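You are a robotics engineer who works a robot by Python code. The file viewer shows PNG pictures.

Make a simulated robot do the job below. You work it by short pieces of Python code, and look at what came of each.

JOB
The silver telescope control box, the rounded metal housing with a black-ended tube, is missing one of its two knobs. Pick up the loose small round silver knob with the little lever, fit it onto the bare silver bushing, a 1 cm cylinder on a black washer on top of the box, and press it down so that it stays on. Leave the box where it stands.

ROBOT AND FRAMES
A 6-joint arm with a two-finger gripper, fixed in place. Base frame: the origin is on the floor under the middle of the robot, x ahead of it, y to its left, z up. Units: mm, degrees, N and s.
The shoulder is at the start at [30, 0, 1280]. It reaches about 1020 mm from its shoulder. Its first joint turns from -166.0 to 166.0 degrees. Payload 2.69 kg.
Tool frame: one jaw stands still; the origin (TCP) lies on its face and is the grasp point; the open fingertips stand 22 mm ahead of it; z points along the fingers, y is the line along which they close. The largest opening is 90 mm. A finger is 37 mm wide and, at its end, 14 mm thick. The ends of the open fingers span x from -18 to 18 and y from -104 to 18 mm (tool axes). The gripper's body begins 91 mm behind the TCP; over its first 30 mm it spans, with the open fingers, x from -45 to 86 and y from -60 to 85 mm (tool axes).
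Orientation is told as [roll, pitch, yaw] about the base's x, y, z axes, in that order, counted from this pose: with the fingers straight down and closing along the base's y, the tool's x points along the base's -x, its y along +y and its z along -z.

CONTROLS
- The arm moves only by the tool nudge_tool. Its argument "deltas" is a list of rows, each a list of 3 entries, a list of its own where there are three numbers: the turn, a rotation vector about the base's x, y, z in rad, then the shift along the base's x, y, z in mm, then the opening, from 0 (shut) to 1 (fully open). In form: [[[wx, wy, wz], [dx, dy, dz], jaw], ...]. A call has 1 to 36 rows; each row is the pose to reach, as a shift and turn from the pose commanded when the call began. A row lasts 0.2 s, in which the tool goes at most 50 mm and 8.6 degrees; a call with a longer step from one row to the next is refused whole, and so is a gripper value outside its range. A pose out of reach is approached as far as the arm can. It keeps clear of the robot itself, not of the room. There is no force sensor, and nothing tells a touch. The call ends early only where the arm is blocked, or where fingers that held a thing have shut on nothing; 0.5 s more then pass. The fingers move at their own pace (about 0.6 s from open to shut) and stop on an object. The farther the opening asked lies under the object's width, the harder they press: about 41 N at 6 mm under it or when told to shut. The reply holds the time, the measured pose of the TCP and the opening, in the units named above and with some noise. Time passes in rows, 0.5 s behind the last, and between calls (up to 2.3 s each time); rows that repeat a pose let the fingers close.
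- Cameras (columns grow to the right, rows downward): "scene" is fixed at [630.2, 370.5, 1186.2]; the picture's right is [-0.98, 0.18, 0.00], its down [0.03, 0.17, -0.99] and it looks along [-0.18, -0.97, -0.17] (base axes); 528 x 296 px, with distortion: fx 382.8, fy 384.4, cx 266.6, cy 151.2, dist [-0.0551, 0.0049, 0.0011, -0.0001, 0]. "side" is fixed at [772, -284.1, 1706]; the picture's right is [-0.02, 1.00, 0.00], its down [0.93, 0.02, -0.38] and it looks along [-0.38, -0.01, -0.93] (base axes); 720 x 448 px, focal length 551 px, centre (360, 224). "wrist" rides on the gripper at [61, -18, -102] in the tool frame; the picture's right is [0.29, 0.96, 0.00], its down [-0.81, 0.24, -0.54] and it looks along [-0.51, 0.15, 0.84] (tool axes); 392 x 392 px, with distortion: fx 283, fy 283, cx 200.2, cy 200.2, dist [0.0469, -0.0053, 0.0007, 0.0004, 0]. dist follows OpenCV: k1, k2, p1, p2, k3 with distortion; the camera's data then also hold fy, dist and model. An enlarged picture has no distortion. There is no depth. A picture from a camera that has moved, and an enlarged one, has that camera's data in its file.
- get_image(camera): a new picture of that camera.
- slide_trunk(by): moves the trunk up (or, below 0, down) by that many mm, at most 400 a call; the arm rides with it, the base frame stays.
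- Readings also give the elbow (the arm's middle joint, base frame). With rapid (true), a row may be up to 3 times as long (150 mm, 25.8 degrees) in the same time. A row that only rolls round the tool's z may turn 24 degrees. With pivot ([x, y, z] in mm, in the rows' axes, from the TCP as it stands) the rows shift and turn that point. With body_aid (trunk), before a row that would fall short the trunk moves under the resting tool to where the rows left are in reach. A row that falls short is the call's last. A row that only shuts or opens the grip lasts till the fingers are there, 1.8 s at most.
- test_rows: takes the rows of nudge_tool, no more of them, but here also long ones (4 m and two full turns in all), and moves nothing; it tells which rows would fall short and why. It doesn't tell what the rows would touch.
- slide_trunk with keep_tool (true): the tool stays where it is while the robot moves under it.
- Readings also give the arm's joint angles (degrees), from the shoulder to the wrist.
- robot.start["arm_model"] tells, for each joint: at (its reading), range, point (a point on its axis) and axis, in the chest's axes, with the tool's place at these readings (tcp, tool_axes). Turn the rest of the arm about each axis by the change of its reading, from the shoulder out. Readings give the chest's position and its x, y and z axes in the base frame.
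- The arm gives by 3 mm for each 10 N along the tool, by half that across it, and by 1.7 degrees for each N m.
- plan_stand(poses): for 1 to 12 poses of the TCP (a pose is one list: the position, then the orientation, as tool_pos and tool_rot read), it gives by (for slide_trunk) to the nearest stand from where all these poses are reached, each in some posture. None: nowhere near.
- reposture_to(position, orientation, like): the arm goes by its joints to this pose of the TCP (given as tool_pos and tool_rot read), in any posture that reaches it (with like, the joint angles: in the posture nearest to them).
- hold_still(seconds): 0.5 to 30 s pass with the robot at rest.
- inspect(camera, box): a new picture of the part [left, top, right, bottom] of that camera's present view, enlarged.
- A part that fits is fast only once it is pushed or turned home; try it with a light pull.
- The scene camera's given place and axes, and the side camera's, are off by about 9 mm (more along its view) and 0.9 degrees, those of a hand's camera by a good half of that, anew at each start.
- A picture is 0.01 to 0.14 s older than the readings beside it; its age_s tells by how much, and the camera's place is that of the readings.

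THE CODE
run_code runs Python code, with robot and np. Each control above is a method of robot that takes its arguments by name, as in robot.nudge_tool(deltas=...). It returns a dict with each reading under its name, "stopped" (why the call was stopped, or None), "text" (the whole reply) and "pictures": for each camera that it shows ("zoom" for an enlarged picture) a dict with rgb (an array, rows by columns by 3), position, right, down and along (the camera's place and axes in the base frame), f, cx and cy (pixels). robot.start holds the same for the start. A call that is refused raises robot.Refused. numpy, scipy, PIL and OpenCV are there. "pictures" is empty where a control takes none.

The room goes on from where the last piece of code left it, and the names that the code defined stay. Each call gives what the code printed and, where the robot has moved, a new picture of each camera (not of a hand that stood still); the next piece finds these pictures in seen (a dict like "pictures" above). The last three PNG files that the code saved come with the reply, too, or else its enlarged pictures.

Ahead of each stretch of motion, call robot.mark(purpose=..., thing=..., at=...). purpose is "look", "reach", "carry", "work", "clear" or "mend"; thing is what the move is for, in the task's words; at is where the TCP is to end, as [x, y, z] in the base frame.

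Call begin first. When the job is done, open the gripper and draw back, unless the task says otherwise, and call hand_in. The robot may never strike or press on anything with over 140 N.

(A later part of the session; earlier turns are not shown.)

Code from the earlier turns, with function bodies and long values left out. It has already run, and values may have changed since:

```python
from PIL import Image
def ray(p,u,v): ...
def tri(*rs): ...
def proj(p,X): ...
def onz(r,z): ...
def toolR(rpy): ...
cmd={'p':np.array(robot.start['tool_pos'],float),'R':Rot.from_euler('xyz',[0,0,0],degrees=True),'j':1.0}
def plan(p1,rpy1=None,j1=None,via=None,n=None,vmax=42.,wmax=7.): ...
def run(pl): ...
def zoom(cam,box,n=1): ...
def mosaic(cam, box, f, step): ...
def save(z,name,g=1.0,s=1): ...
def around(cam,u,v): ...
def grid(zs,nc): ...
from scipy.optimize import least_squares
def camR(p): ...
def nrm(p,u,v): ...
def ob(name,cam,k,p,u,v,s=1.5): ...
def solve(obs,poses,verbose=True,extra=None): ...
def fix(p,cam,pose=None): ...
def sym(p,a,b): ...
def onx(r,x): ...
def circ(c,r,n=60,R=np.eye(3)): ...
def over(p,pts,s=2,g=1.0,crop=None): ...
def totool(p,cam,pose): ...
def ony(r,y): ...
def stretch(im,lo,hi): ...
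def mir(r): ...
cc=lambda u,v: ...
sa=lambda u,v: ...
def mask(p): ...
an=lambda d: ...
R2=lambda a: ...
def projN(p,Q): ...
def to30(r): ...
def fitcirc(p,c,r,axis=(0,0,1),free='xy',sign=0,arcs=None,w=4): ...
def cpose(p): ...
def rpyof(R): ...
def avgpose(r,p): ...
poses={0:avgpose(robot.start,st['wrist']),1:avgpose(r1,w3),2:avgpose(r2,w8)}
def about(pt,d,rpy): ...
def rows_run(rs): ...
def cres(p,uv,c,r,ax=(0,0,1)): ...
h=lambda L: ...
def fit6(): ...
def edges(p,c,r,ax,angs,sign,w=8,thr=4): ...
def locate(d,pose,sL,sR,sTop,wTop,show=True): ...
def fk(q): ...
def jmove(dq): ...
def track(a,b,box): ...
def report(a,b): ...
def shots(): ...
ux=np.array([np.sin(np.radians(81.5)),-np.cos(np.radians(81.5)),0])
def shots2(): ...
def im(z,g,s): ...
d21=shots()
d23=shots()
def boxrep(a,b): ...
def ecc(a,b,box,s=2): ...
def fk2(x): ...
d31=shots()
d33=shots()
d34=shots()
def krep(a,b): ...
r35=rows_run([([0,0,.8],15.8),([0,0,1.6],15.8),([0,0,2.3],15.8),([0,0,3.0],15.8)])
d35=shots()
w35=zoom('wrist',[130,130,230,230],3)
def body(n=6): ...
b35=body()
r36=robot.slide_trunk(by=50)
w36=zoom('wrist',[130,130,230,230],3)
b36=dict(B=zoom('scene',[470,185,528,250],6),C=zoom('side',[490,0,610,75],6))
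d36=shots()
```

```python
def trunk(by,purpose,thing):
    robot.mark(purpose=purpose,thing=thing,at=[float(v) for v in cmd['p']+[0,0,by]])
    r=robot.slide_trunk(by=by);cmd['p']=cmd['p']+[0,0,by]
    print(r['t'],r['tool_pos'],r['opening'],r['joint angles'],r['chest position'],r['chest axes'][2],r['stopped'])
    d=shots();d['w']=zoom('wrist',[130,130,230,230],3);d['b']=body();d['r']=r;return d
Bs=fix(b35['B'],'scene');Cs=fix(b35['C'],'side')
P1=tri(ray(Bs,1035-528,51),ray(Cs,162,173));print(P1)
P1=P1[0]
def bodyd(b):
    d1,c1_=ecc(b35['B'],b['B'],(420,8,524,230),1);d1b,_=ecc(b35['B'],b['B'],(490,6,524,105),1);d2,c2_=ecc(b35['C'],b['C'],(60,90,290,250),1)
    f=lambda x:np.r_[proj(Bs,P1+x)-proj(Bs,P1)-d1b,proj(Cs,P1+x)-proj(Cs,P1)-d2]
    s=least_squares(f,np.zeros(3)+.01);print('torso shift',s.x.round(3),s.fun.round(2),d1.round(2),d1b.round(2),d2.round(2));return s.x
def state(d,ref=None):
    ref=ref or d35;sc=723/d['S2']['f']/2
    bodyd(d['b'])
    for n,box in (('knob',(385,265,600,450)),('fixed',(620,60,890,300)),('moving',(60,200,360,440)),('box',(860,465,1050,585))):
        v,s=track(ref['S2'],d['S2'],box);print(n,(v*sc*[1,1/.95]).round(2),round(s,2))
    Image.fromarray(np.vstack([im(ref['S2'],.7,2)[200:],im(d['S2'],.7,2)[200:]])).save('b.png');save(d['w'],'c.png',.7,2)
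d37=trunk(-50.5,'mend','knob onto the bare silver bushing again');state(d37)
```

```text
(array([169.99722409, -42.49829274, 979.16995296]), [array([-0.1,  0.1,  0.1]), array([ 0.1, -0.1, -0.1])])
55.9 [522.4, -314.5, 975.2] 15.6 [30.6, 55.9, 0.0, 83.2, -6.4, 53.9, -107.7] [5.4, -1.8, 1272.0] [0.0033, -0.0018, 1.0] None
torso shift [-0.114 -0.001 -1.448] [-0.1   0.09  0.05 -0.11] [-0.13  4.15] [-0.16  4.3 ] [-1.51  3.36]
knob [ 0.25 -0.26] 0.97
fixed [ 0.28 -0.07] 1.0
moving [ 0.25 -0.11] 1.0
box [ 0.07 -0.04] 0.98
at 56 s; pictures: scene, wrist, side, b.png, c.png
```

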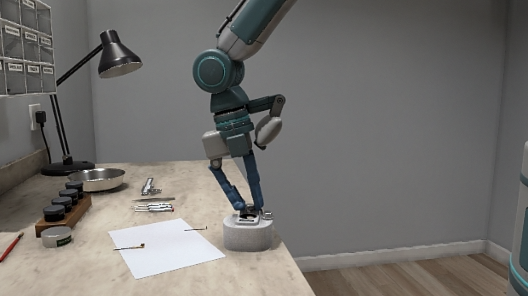

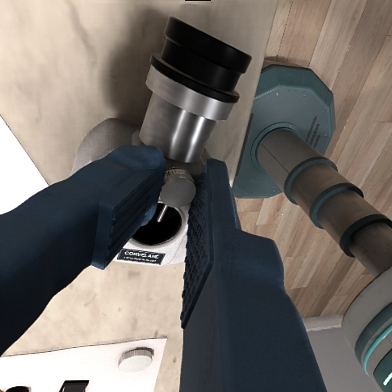

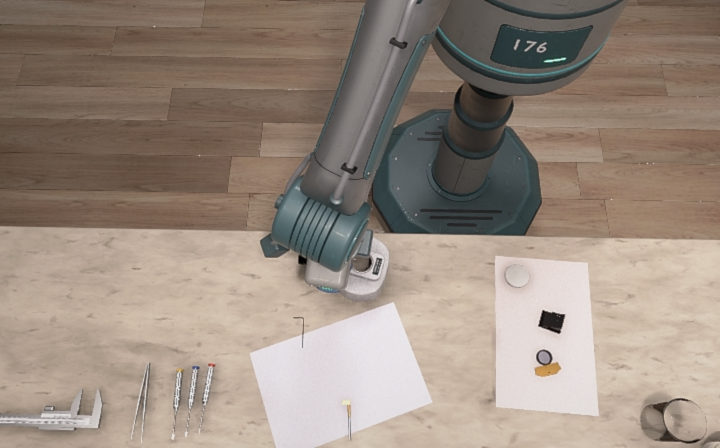

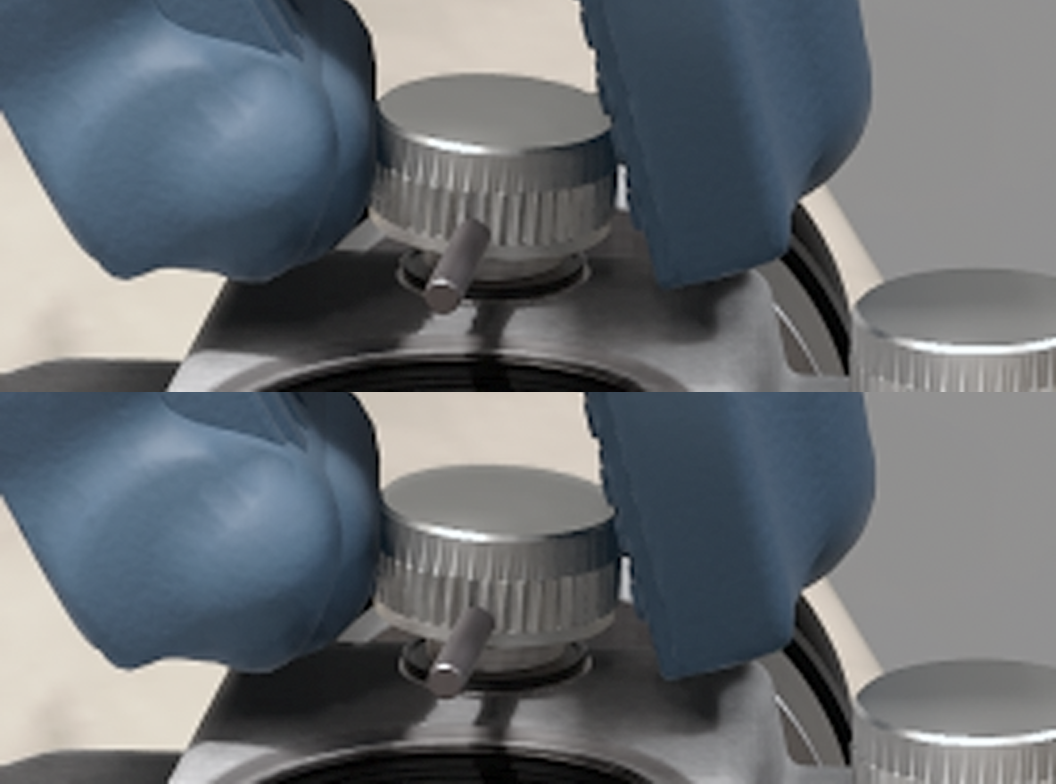

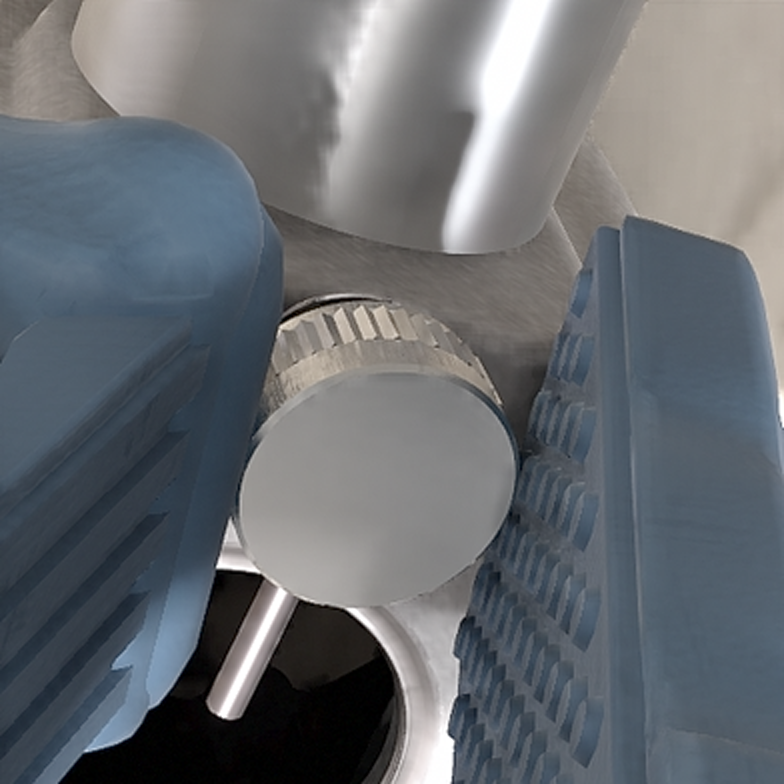

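```python
d38=trunk(-1.0,'work','press the knob down on the bushing');state(d38)
```

```text
56.5 [523.9, -315.1, 976.0] 15.6 [30.5, 56.0, 0.0, 83.1, -6.4, 53.9, -107.7] [5.5, -1.9, 1271.9] [0.0034, -0.0018, 1.0] None
torso shift [-0.091 -0.051 -1.496] [-0.06  0.05  0.03 -0.06] [-0.38  4.3 ] [-0.44  4.44] [-1.71  3.5 ]
knob [0.07 0.3 ] 0.96
fixed [0.04 0.33] 1.0
moving [0.04 0.44] 1.0
box [ 0.07 -0.04] 0.98
at 57 s; pictures: scene, wrist, side, b.png, c.png
```

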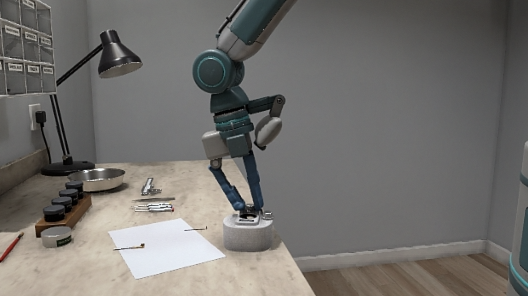

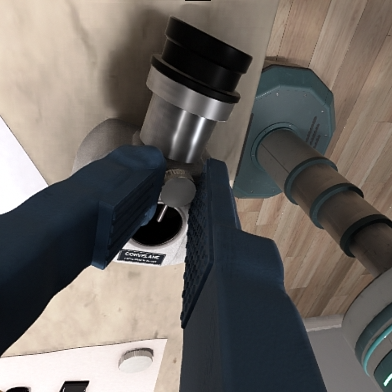

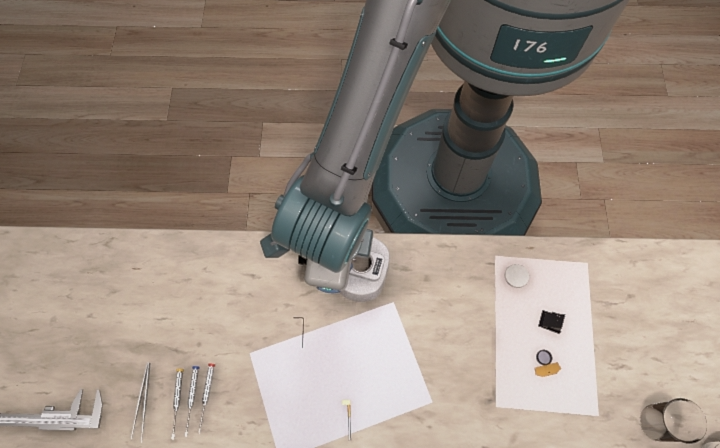

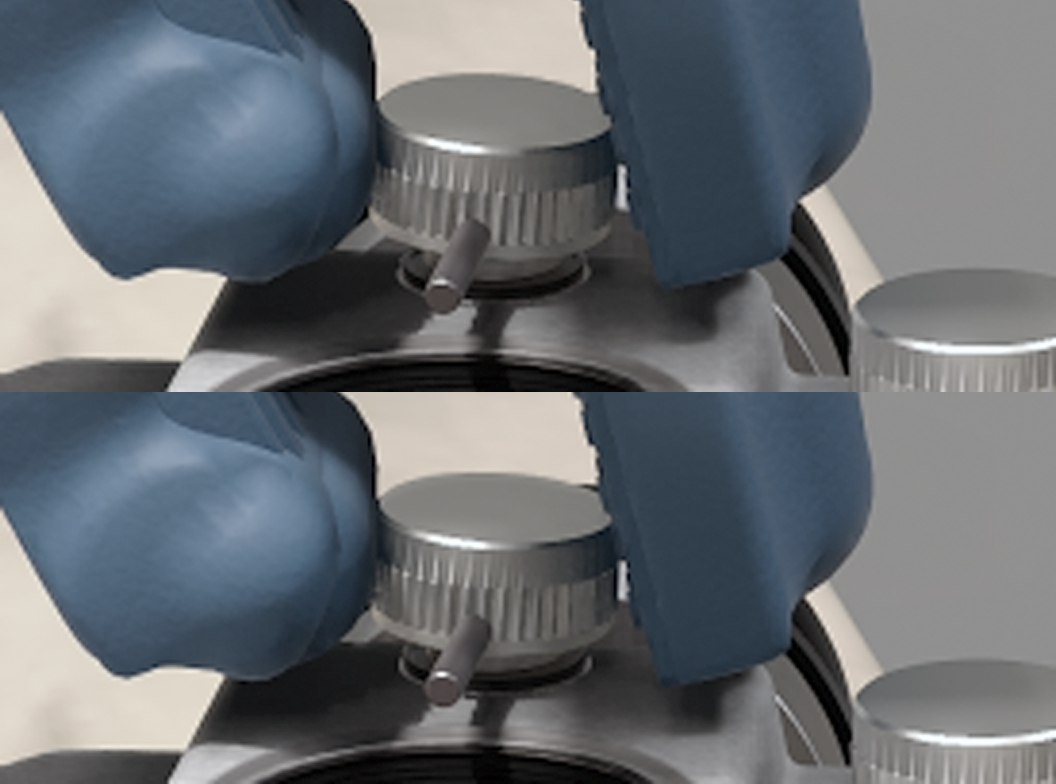

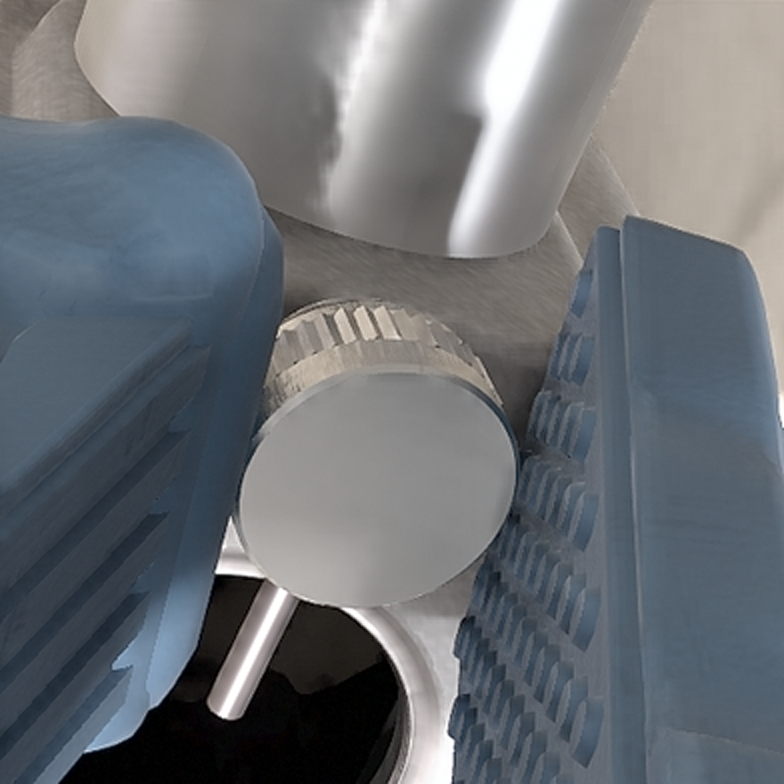

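```python
def step(rs,purpose,thing):
    robot.mark(purpose=purpose,thing=thing,at=[float(v) for v in cmd['p']+np.array(rs[-1][0])])
    rows=[[[0.,0.,0.],[float(a) for a in d],float(j/90)] for d,j in rs]
    r=robot.nudge_tool(deltas=rows);cmd.update(p=cmd['p']+np.array(rs[-1][0],float),j=rs[-1][1]/90)
    print(r['t'],r['tool_pos'],'cmd',cmd['p'].round(1),r['opening'],r['joint angles'],r['chest position'],r['chest axes'][2],r['stopped'])
    d=shots();d['w']=zoom('wrist',[130,130,230,230],3);d['b']=body();d['r']=r;return d
d39=step([([0,0,-.6],15.8),([0,0,-1.2],15.8)],'work','press the knob down on the bushing');state(d39)
```

```text
57.2 [522.1, -315.3, 974.2] cmd [ 523.  -316.   972.6] 15.6 [30.6, 56.1, 0.0, 83.2, -6.4, 53.7, -107.7] [5.5, -1.6, 1271.9] [0.0034, -0.0016, 1.0] None
torso shift [-0.115  0.029 -1.542] [-0.16  0.14  0.08 -0.17] [-0.02  4.46] [-0.05  4.58] [-1.53  3.65]
knob [0.35 1.88] 0.78
fixed [0.42 2.18] 1.0
moving [0.46 2.18] 0.99
box [ 0.18 -0.18] 0.98
at 57 s; pictures: scene, wrist, side, b.png, c.png
```

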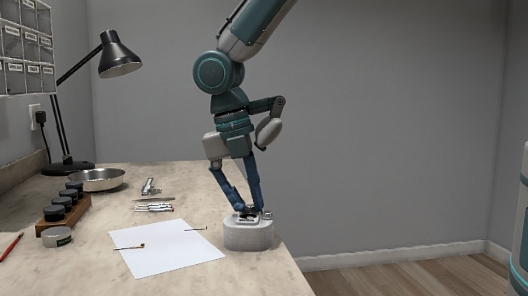

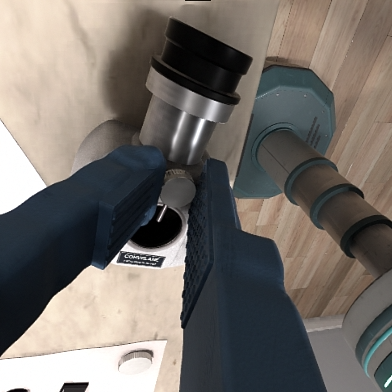

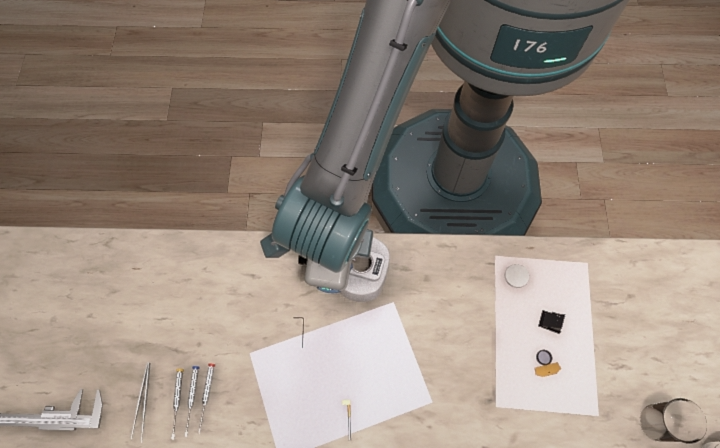

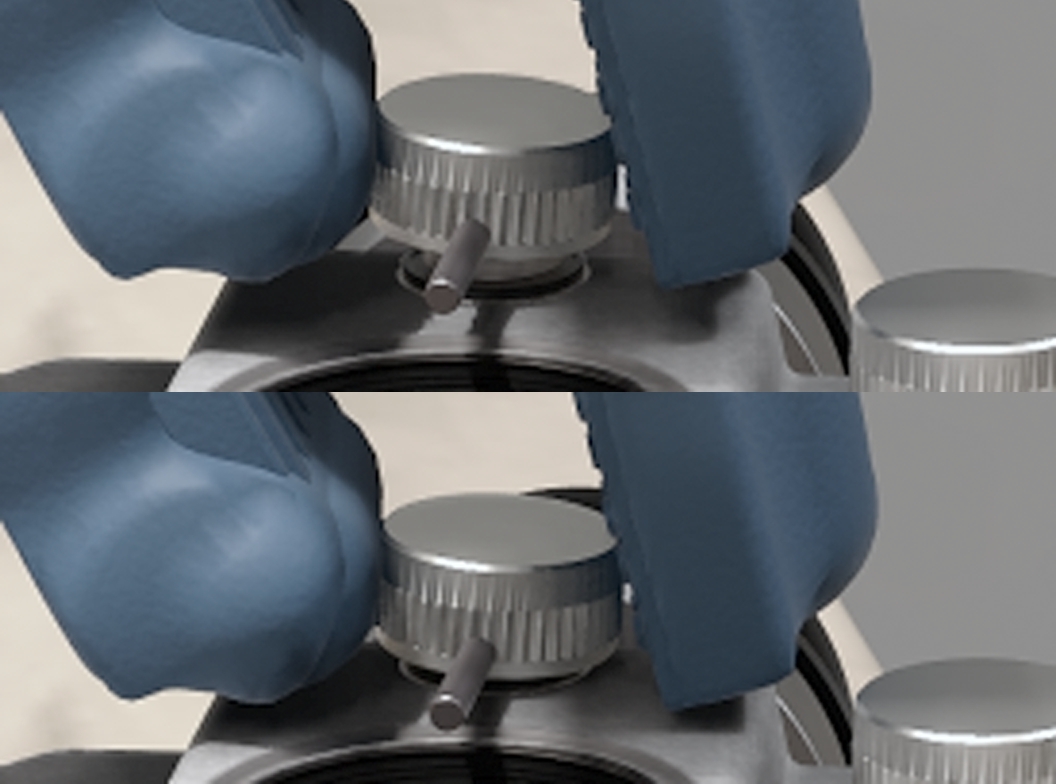

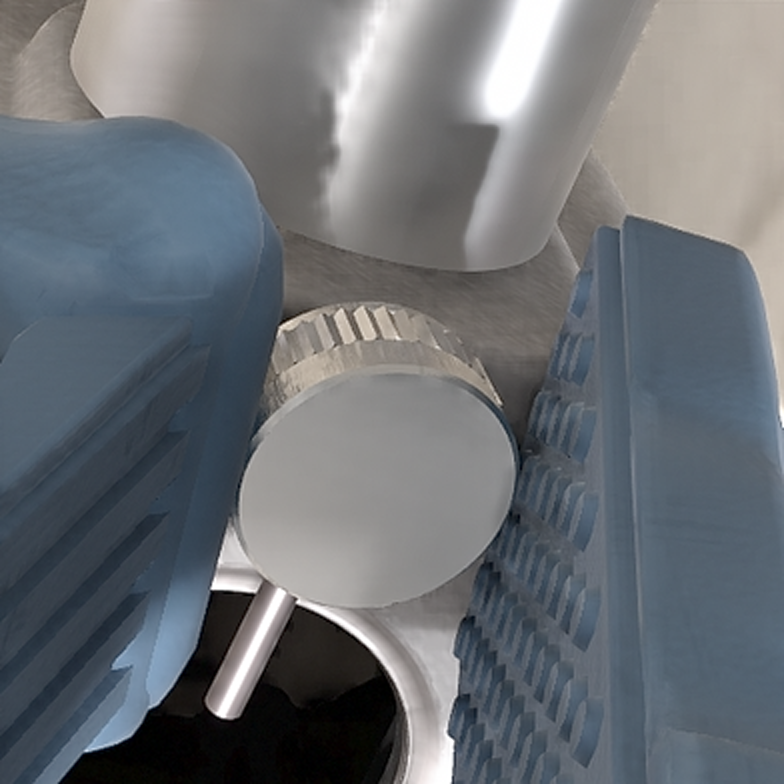

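```python
boxrep(d38,d39)
d40=step([([0,0,-1.1],15.8),([0,0,-2.2],15.8)],'work','press the knob down on the bushing');state(d40,d39);boxrep(d39,d40)
```

```text
left base [0. 0.] 0.98
right base [0. 0.] 0.99
knob2 [ 0.   -0.11] 0.95
label [ 0.   -0.22] 0.95
58.0 [520.8, -316.1, 974.7] cmd [ 523.  -316.   970.4] 16.0 [30.7, 56.2, 0.0, 83.0, -6.4, 53.7, -107.8] [5.1, -1.3, 1272.0] [0.0031, -0.0014, 1.0] None
torso shift [-0.498  0.323 -1.395] [-0.01  0.01  0.01 -0.02] [1.73 4.52] [1.74 4.53] [-0.34  2.01]
knob [-0.04 -0.11] 0.94
fixed [0.04 0.48] 1.0
moving [0.   0.66] 1.0
box [ 0.   -0.11] 0.99
left base [0. 0.] 0.99
right base [-0.11  0.  ] 0.99
knob2 [ 0.   -0.11] 0.96
label [ 0.   -0.22] 0.96
at 58 s; pictures: scene, wrist, side, b.png, c.png
```

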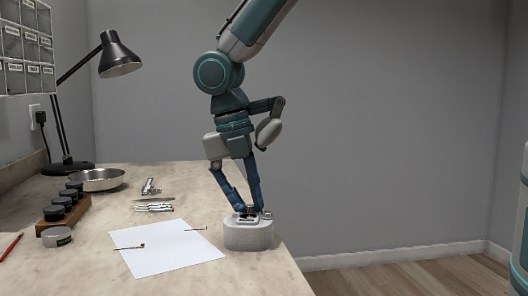

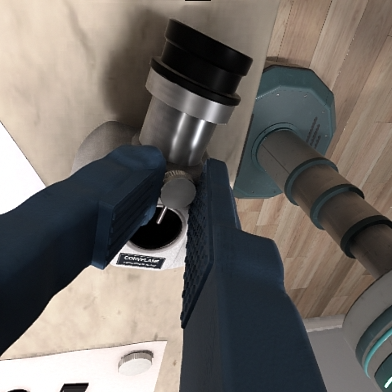

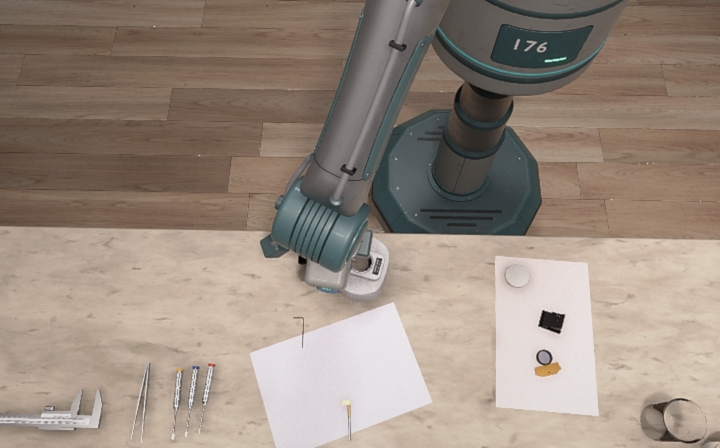

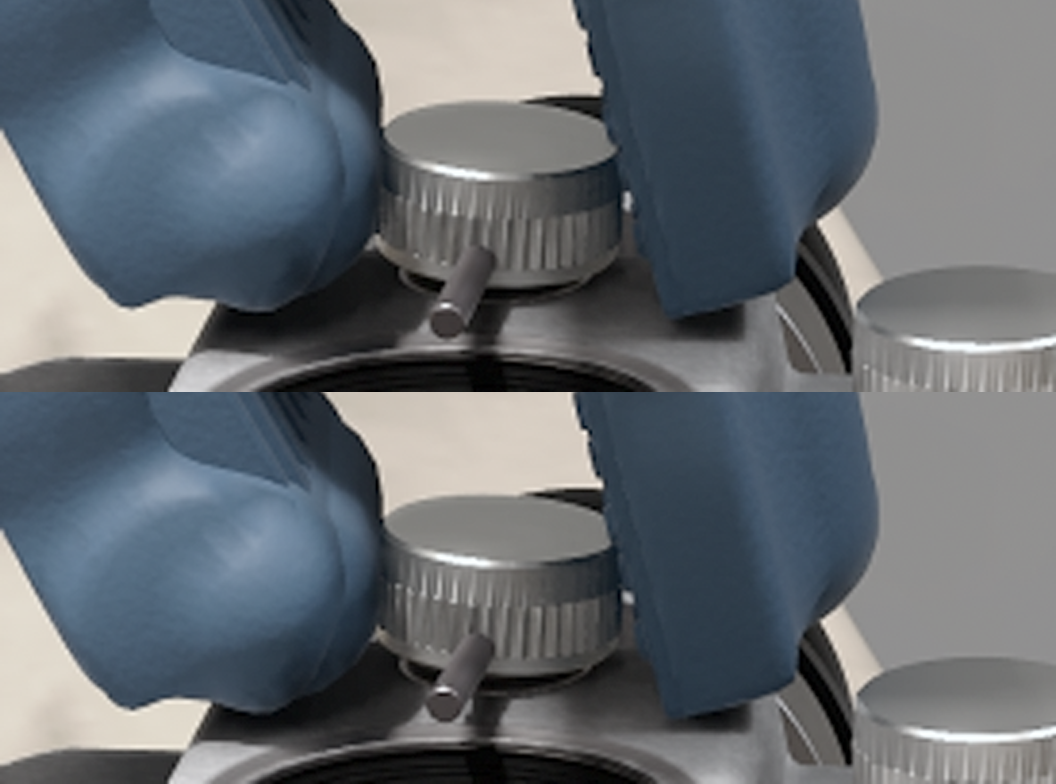

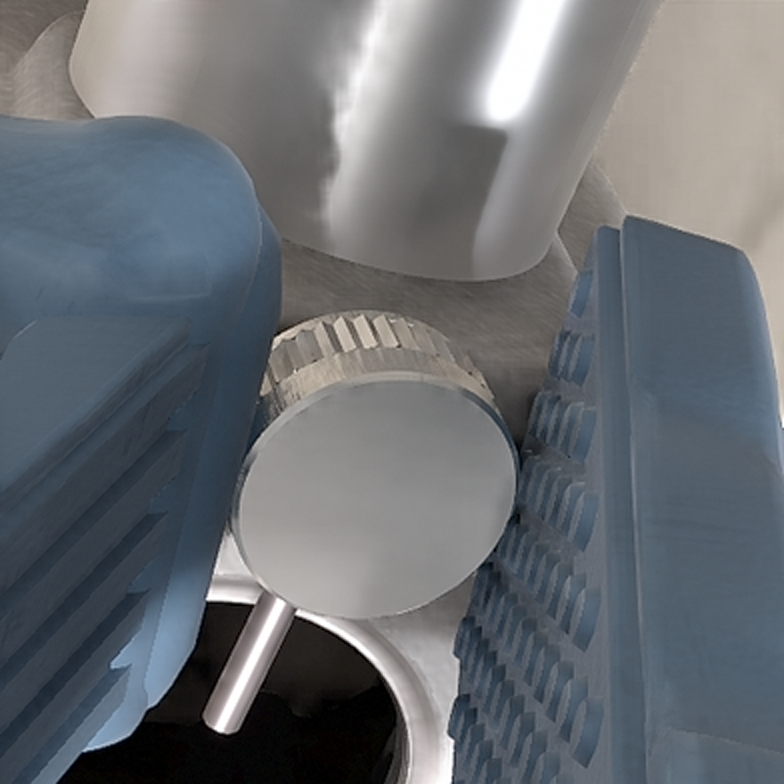

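```python
d41=step([([0,0.2,1.0],15.8),([0,0.4,2.0],15.8),([0,0.6,3.0],15.8)],'work','light pull on the knob');state(d41,d39);boxrep(d38,d41)
```

```text
58.7 [521.0, -315.9, 974.9] cmd [ 523.  -315.4  973.4] 16.0 [30.6, 56.2, 0.0, 83.1, -6.4, 53.8, -107.7] [5.5, -1.7, 1271.8] [0.0034, -0.0018, 1.0] None
torso shift [-0.19   0.087 -1.59 ] [-0.12  0.1   0.06 -0.12] [0.28 4.69] [0.26 4.81] [-1.36  3.51]
knob [-0.18 -0.26] 0.95
fixed [0.   0.55] 1.0
moving [-0.11  0.63] 1.0
box [0.   0.18] 0.98
left base [0. 0.] 1.0
right base [0.11 0.  ] 0.99
knob2 [0. 0.] 0.97
label [0. 0.] 0.98
at 59 s; pictures: scene, wrist, side, b.png, c.png
```

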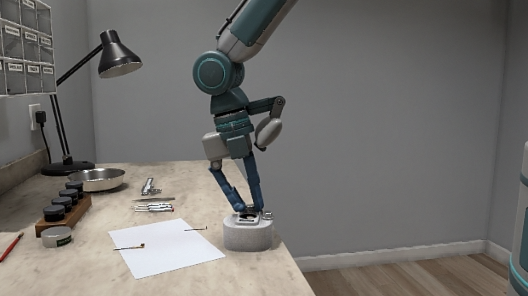

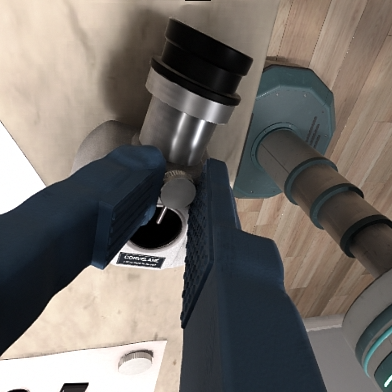

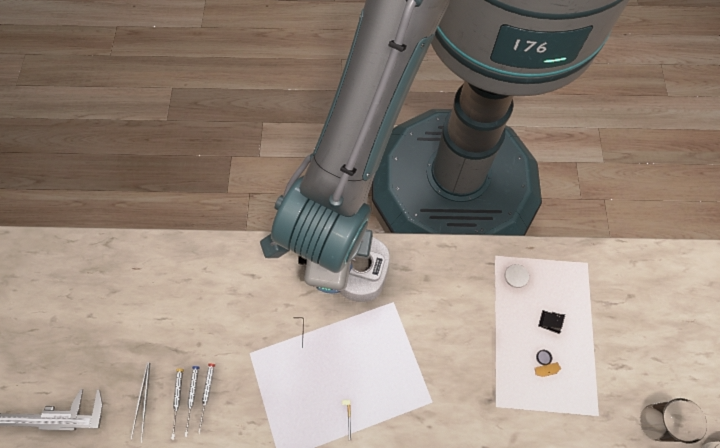

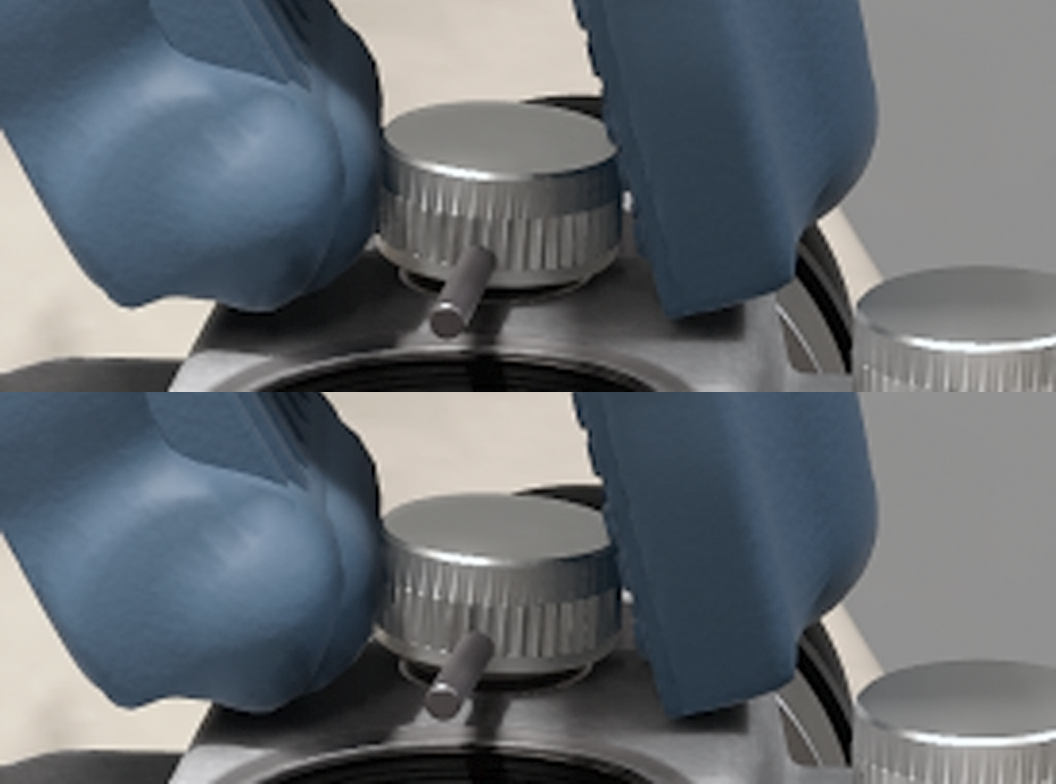

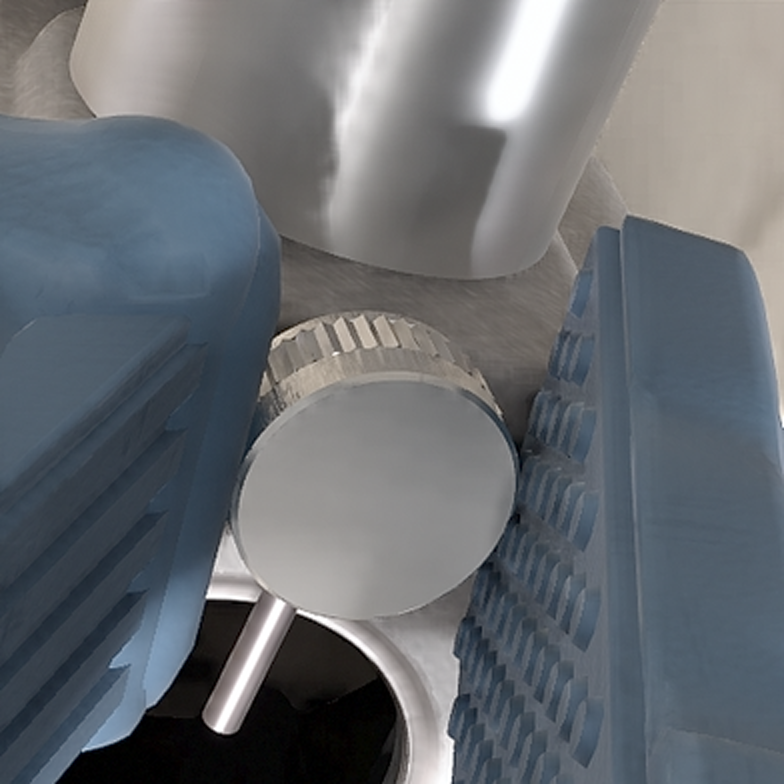

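```python
def wrel(a,b):
    for n,box in (('knob',(290,320,500,430)),('tube',(300,190,640,300)),('hole',(330,630,450,770))):
        try: d,c=ecc(a['w'],b['w'],box);print('wrist',n,(d*135/a['w']['f']).round(3),c)
        except Exception: print(n,'fail')
d42=step([([0,0.1,.5],15.8),([0,0.2,1.0],15.8)],'work','light pull on the knob');state(d42,d41);boxrep(d41,d42);wrel(d41,d42)
```

```text
59.3 [522.8, -316.2, 974.9] cmd [ 523.  -315.2  974.4] 16.0 [30.6, 56.0, 0.0, 83.1, -6.4, 53.8, -107.7] [5.5, -1.8, 1271.9] [0.0034, -0.0018, 1.0] None
torso shift [ 0.021 -0.113 -1.537] [-0.03  0.02  0.01 -0.03] [-0.9  4.4] [-0.96  4.53] [-1.93  3.9 ]
knob [-0.39 -1.03] 0.88
fixed [-0.35 -1.14] 1.0
moving [-0.42 -1.18] 1.0
box [-0.07 -0.04] 0.99
left base [0. 0.] 0.99
right base [-0.11  0.  ] 1.0
knob2 [-0.11  0.  ] 0.96
label [0. 0.] 1.0
wrist knob [ 0.007 -0.006] 0.972
wrist tube [-0.639 -0.991] 0.779
wrist hole [-0.052 -0.939] 0.994
at 59 s; pictures: scene, wrist, side, b.png, c.png
```

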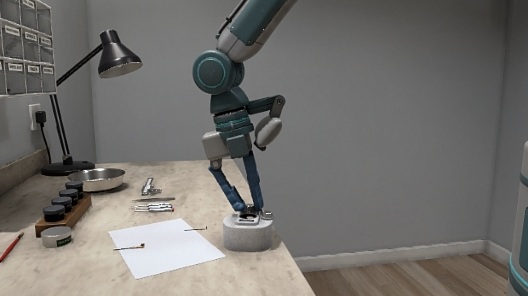

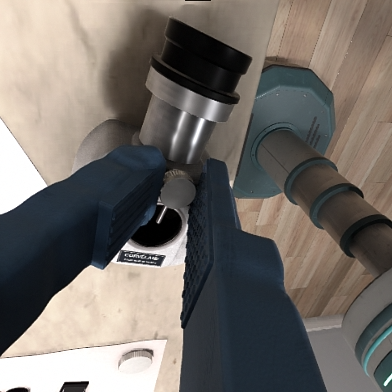

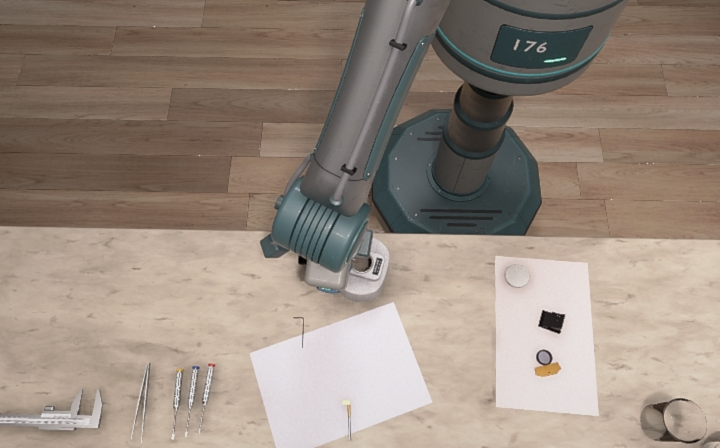

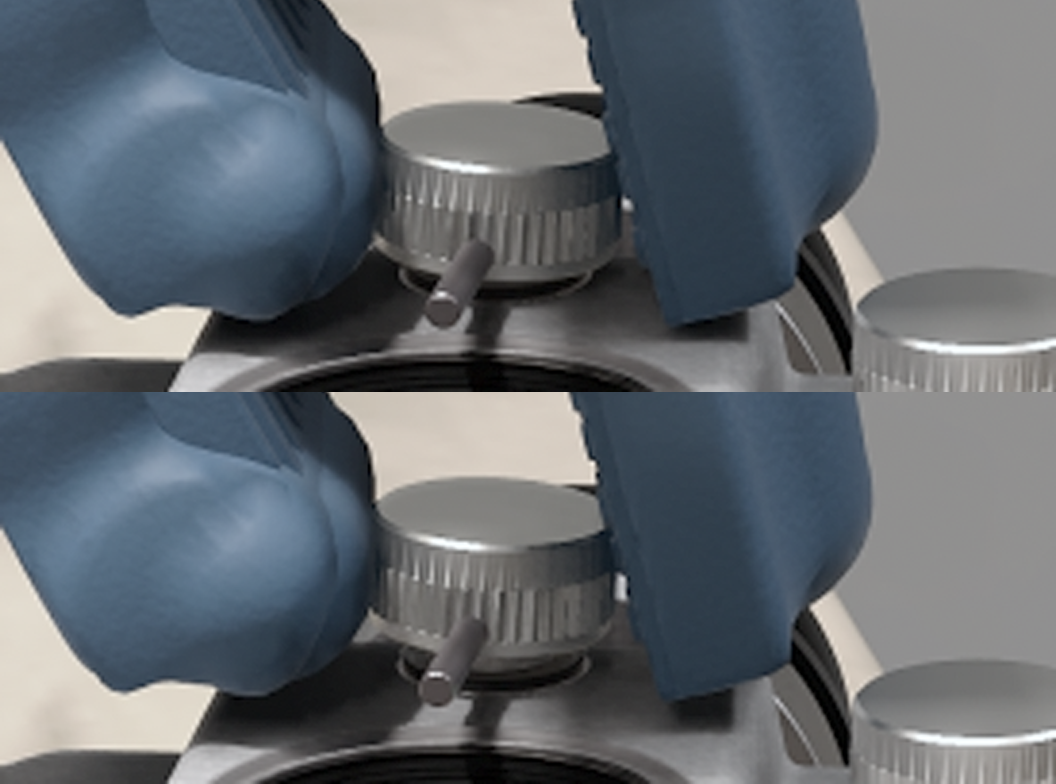

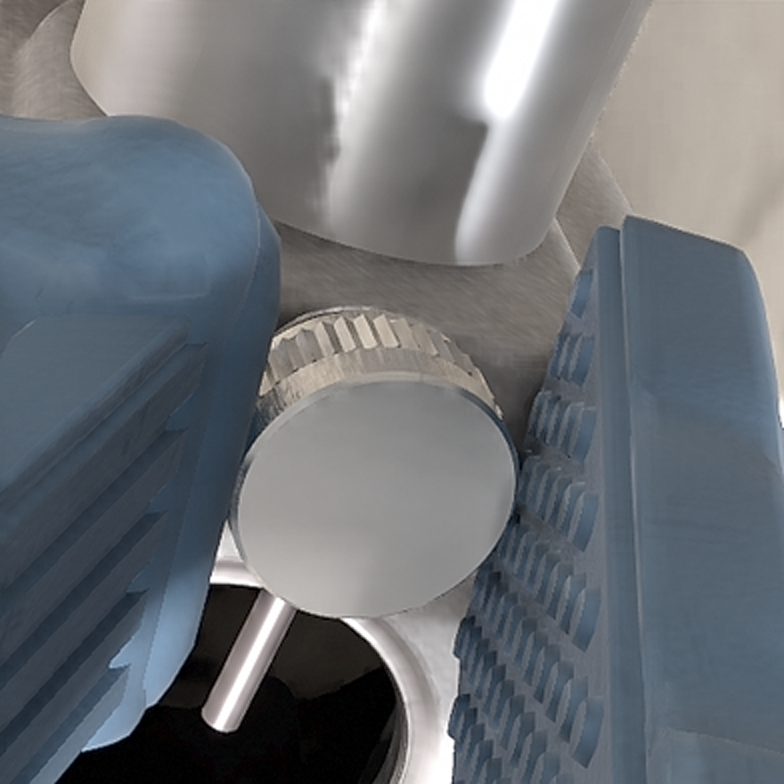

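```python
rpy=[11.5,0,81.5]
tgt=about([0,0,22],-0.2*ux+[0,0.3,-0.6],rpy)
rows,c=plan(tgt,rpy,19.3/90,n=3)
rows=[[[0.,0.,0.],[0.,0.,0.],19.3/90]]+[[r_[0],r_[1],19.3/90] for r_ in rows]
robot.mark(purpose='mend',thing='grip the askew knob anew',at=[float(a) for a in tgt])
r43=run((rows,c))
d43=shots();d43['w']=zoom('wrist',[130,130,230,230],3);poses[43]=avgpose(r43,d43['W']);print(poses[43][1]+poses[43][0]@[0,0,22])
boxrep(d42,d43)
Image.fromarray(np.vstack([im(d33['S2'],.7,2)[200:],im(d43['S2'],.7,2)[200:]])).save('b.png');save(d43['w'],'c.png',.7,2)
```

```text
t: 60.4
tool_pos: [522.6, -314.1, 974.5]
tool_rot: [11.7, -0.2, 81.5]
opening: 18.9
joint angles: [30.7, 54.8, 0.0, 85.7, -5.6, 50.2, -108.3]
elbow: [332.3, -178.8, 1475.0]
joints allow a turn about the tool's z of: [280.0, -60.0]
trunk travel left (down, up): [-340.0, 200.0]
chest position: [5.4, -1.7, 1271.9]
chest axes: [[1.0, 0.0, -0.0033], [0.0, 1.0, 0.0018], [0.0033, -0.0018, 1.0]]
stopped None cmd [ 521.87 -314.78  974.01]
[ 517.36245855 -312.17043377  953.19354417]
left base [0. 0.] 1.0
right base [0. 0.] 1.0
knob2 [0. 0.] 0.99
label [0. 0.] 1.0
at 60 s; pictures: scene, wrist, side, b.png, c.png
```

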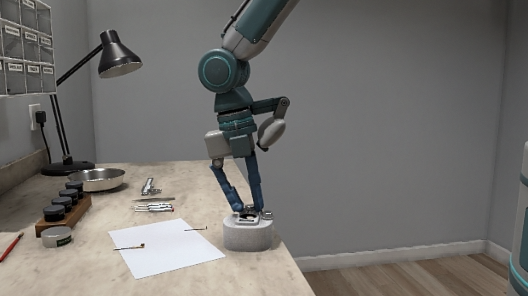

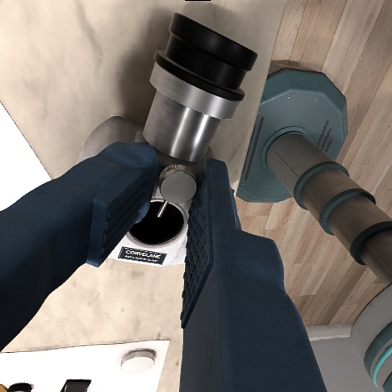

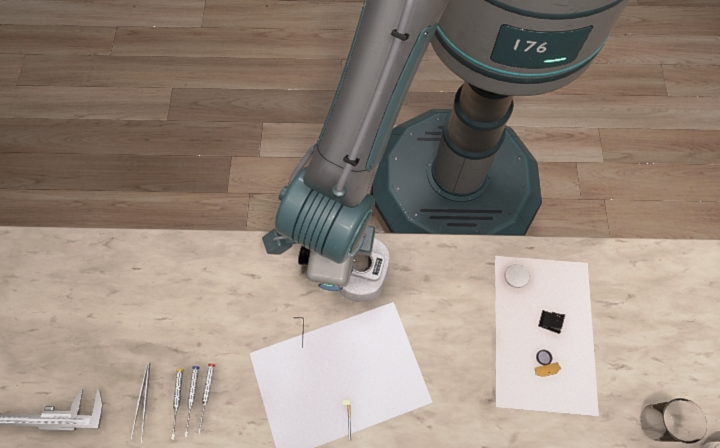

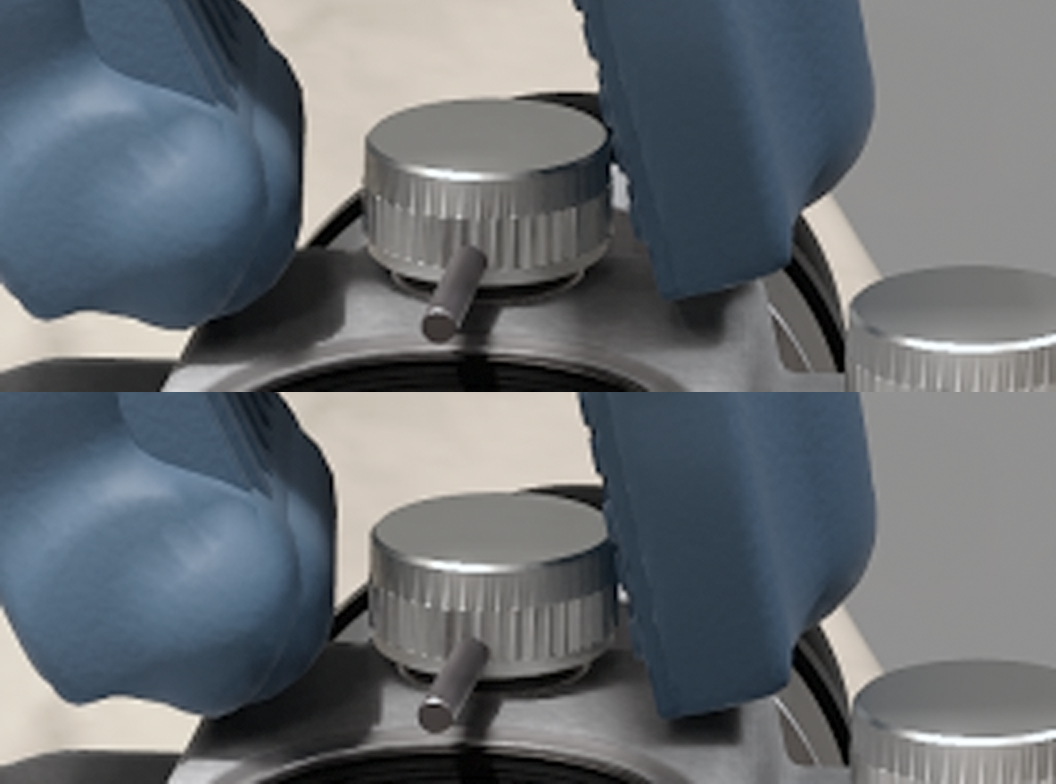

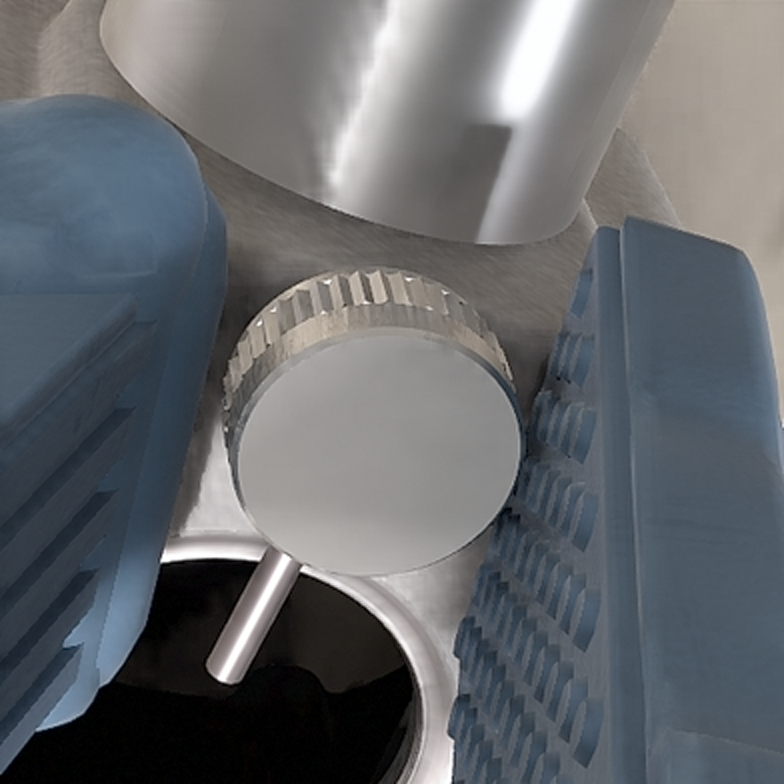

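```python
rpy=[14.2,0,81.5]
tgt=about([0,-9,15],[0,0,3.2],rpy)
rows,c=plan(tgt,rpy,13.8/90,n=3)
rows=[[[0.,0.,0.],[0.,0.,0.],13.8/90]]+[[r_[0],r_[1],13.8/90] for r_ in rows]
robot.mark(purpose='mend',thing='grip the askew knob anew',at=[float(a) for a in tgt])
r44=run((rows,c))
d44=shots();d44['w']=zoom('wrist',[130,130,230,230],3);d44['b']=body();poses[44]=avgpose(r44,d44['W']);print(poses[44][1]+poses[44][0]@[0,0,22])
boxrep(d43,d44)
Image.fromarray(np.vstack([im(d43['S2'],.7,2)[200:],im(d44['S2'],.7,2)[200:]])).save('b.png');save(d44['w'],'c.png',.7,2)
```

```text
t: 61.8
tool_pos: [522.5, -313.3, 977.9]
tool_rot: [14.0, -0.3, 81.5]
opening: 14.0
joint angles: [30.5, 55.6, 0.0, 83.3, -6.1, 54.1, -107.9]
elbow: [339.4, -178.9, 1469.6]
joints allow a turn about the tool's z of: [280.0, -60.0]
trunk travel left (down, up): [-340.0, 200.0]
chest position: [5.6, -1.8, 1271.9]
chest axes: [[1.0, 0.0, -0.0034], [0.0, 1.0, 0.0018], [0.0034, -0.0018, 1.0]]
stopped None cmd [ 522.65 -314.89  977.47]
[ 516.94204004 -312.64343984  956.68044548]
left base [0. 0.] 1.0
right base [0. 0.] 1.0
knob2 [0. 0.] 0.99
label [0. 0.] 1.0
at 62 s; pictures: scene, wrist, side, b.png, c.png
```

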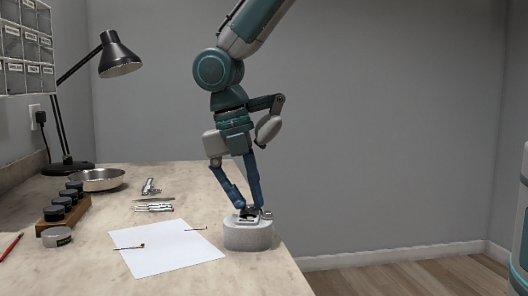

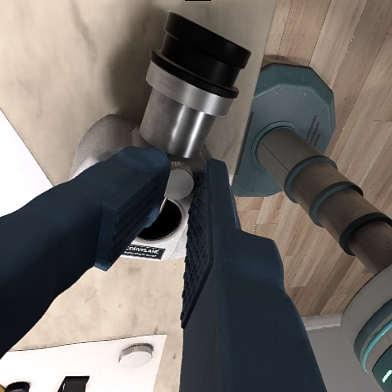

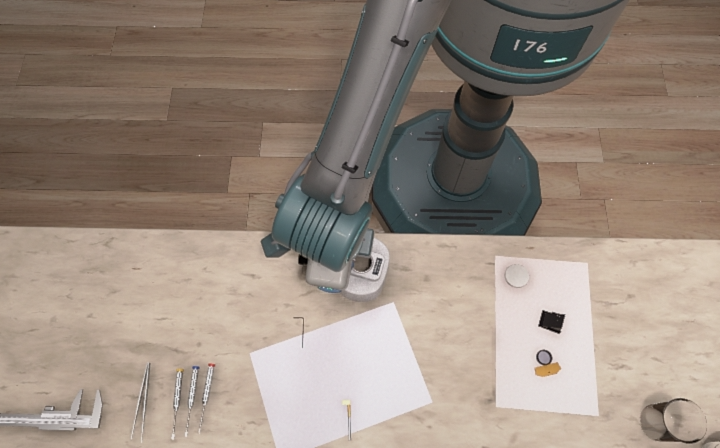

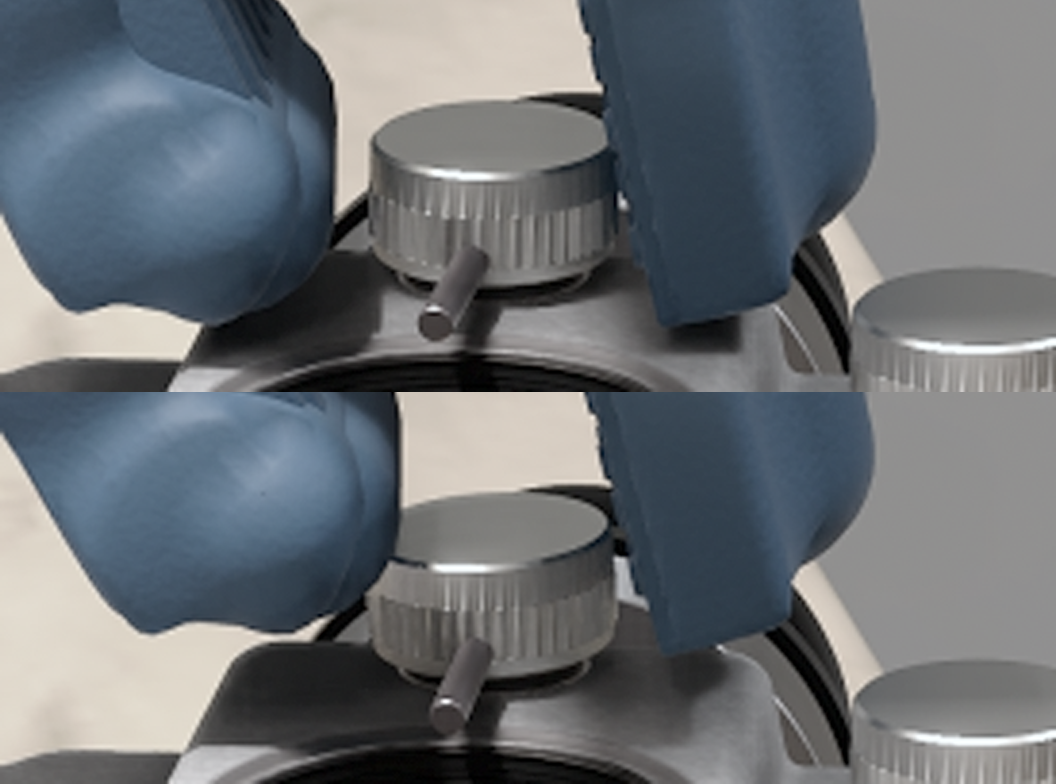

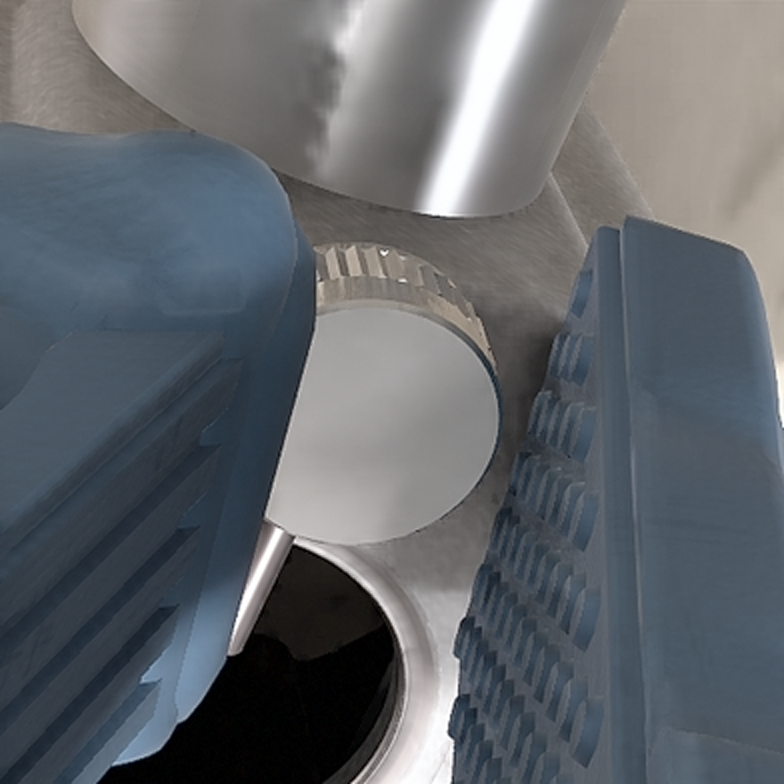

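```python
rpy=[12,0,81.5]
tgt=np.array([521.9,-314.8,973.4])
rows,c=plan(tgt,rpy,19.3/90,n=3)
rows=[[[0.,0.,0.],[0.,0.,0.],19.3/90]]*2+[[r_[0],r_[1],19.3/90] for r_ in rows]
robot.mark(purpose='mend',thing='grip the knob anew',at=[float(a) for a in tgt])
r45=run((rows,c))
d45=shots();d45['w']=zoom('wrist',[130,130,230,230],3);d45['b']=body();poses[45]=avgpose(r45,d45['W']);print(poses[45][1]+poses[45][0]@[0,0,22])
boxrep(d43,d45)
Image.fromarray(np.vstack([im(d['S2'],.7,2)[240:] for d in (d43,d44,d45)])).save('b.png');save(d45['w'],'c.png',.7,2)
```

```text
t: 63.4
tool_pos: [521.0, -314.3, 975.4]
tool_rot: [12.1, -0.1, 81.5]
opening: 18.9
joint angles: [30.8, 54.8, 0.0, 85.4, -5.8, 51.0, -108.2]
elbow: [335.3, -178.5, 1476.0]
joints allow a turn about the tool's z of: [280.0, -60.0]
trunk travel left (down, up): [-340.0, 200.0]
chest position: [5.4, -1.7, 1271.9]
chest axes: [[1.0, 0.0, -0.0033], [0.0, 1.0, 0.0017], [0.0033, -0.0017, 1.0]]
stopped None cmd [ 521.9 -314.8  973.4]
[ 516.13048817 -312.55101503  953.71350256]
left base [0. 0.] 1.0
right base [0. 0.] 1.0
knob2 [0. 0.] 1.0
label [0. 0.] 1.0
at 63 s; pictures: scene, wrist, side, b.png, c.png
```

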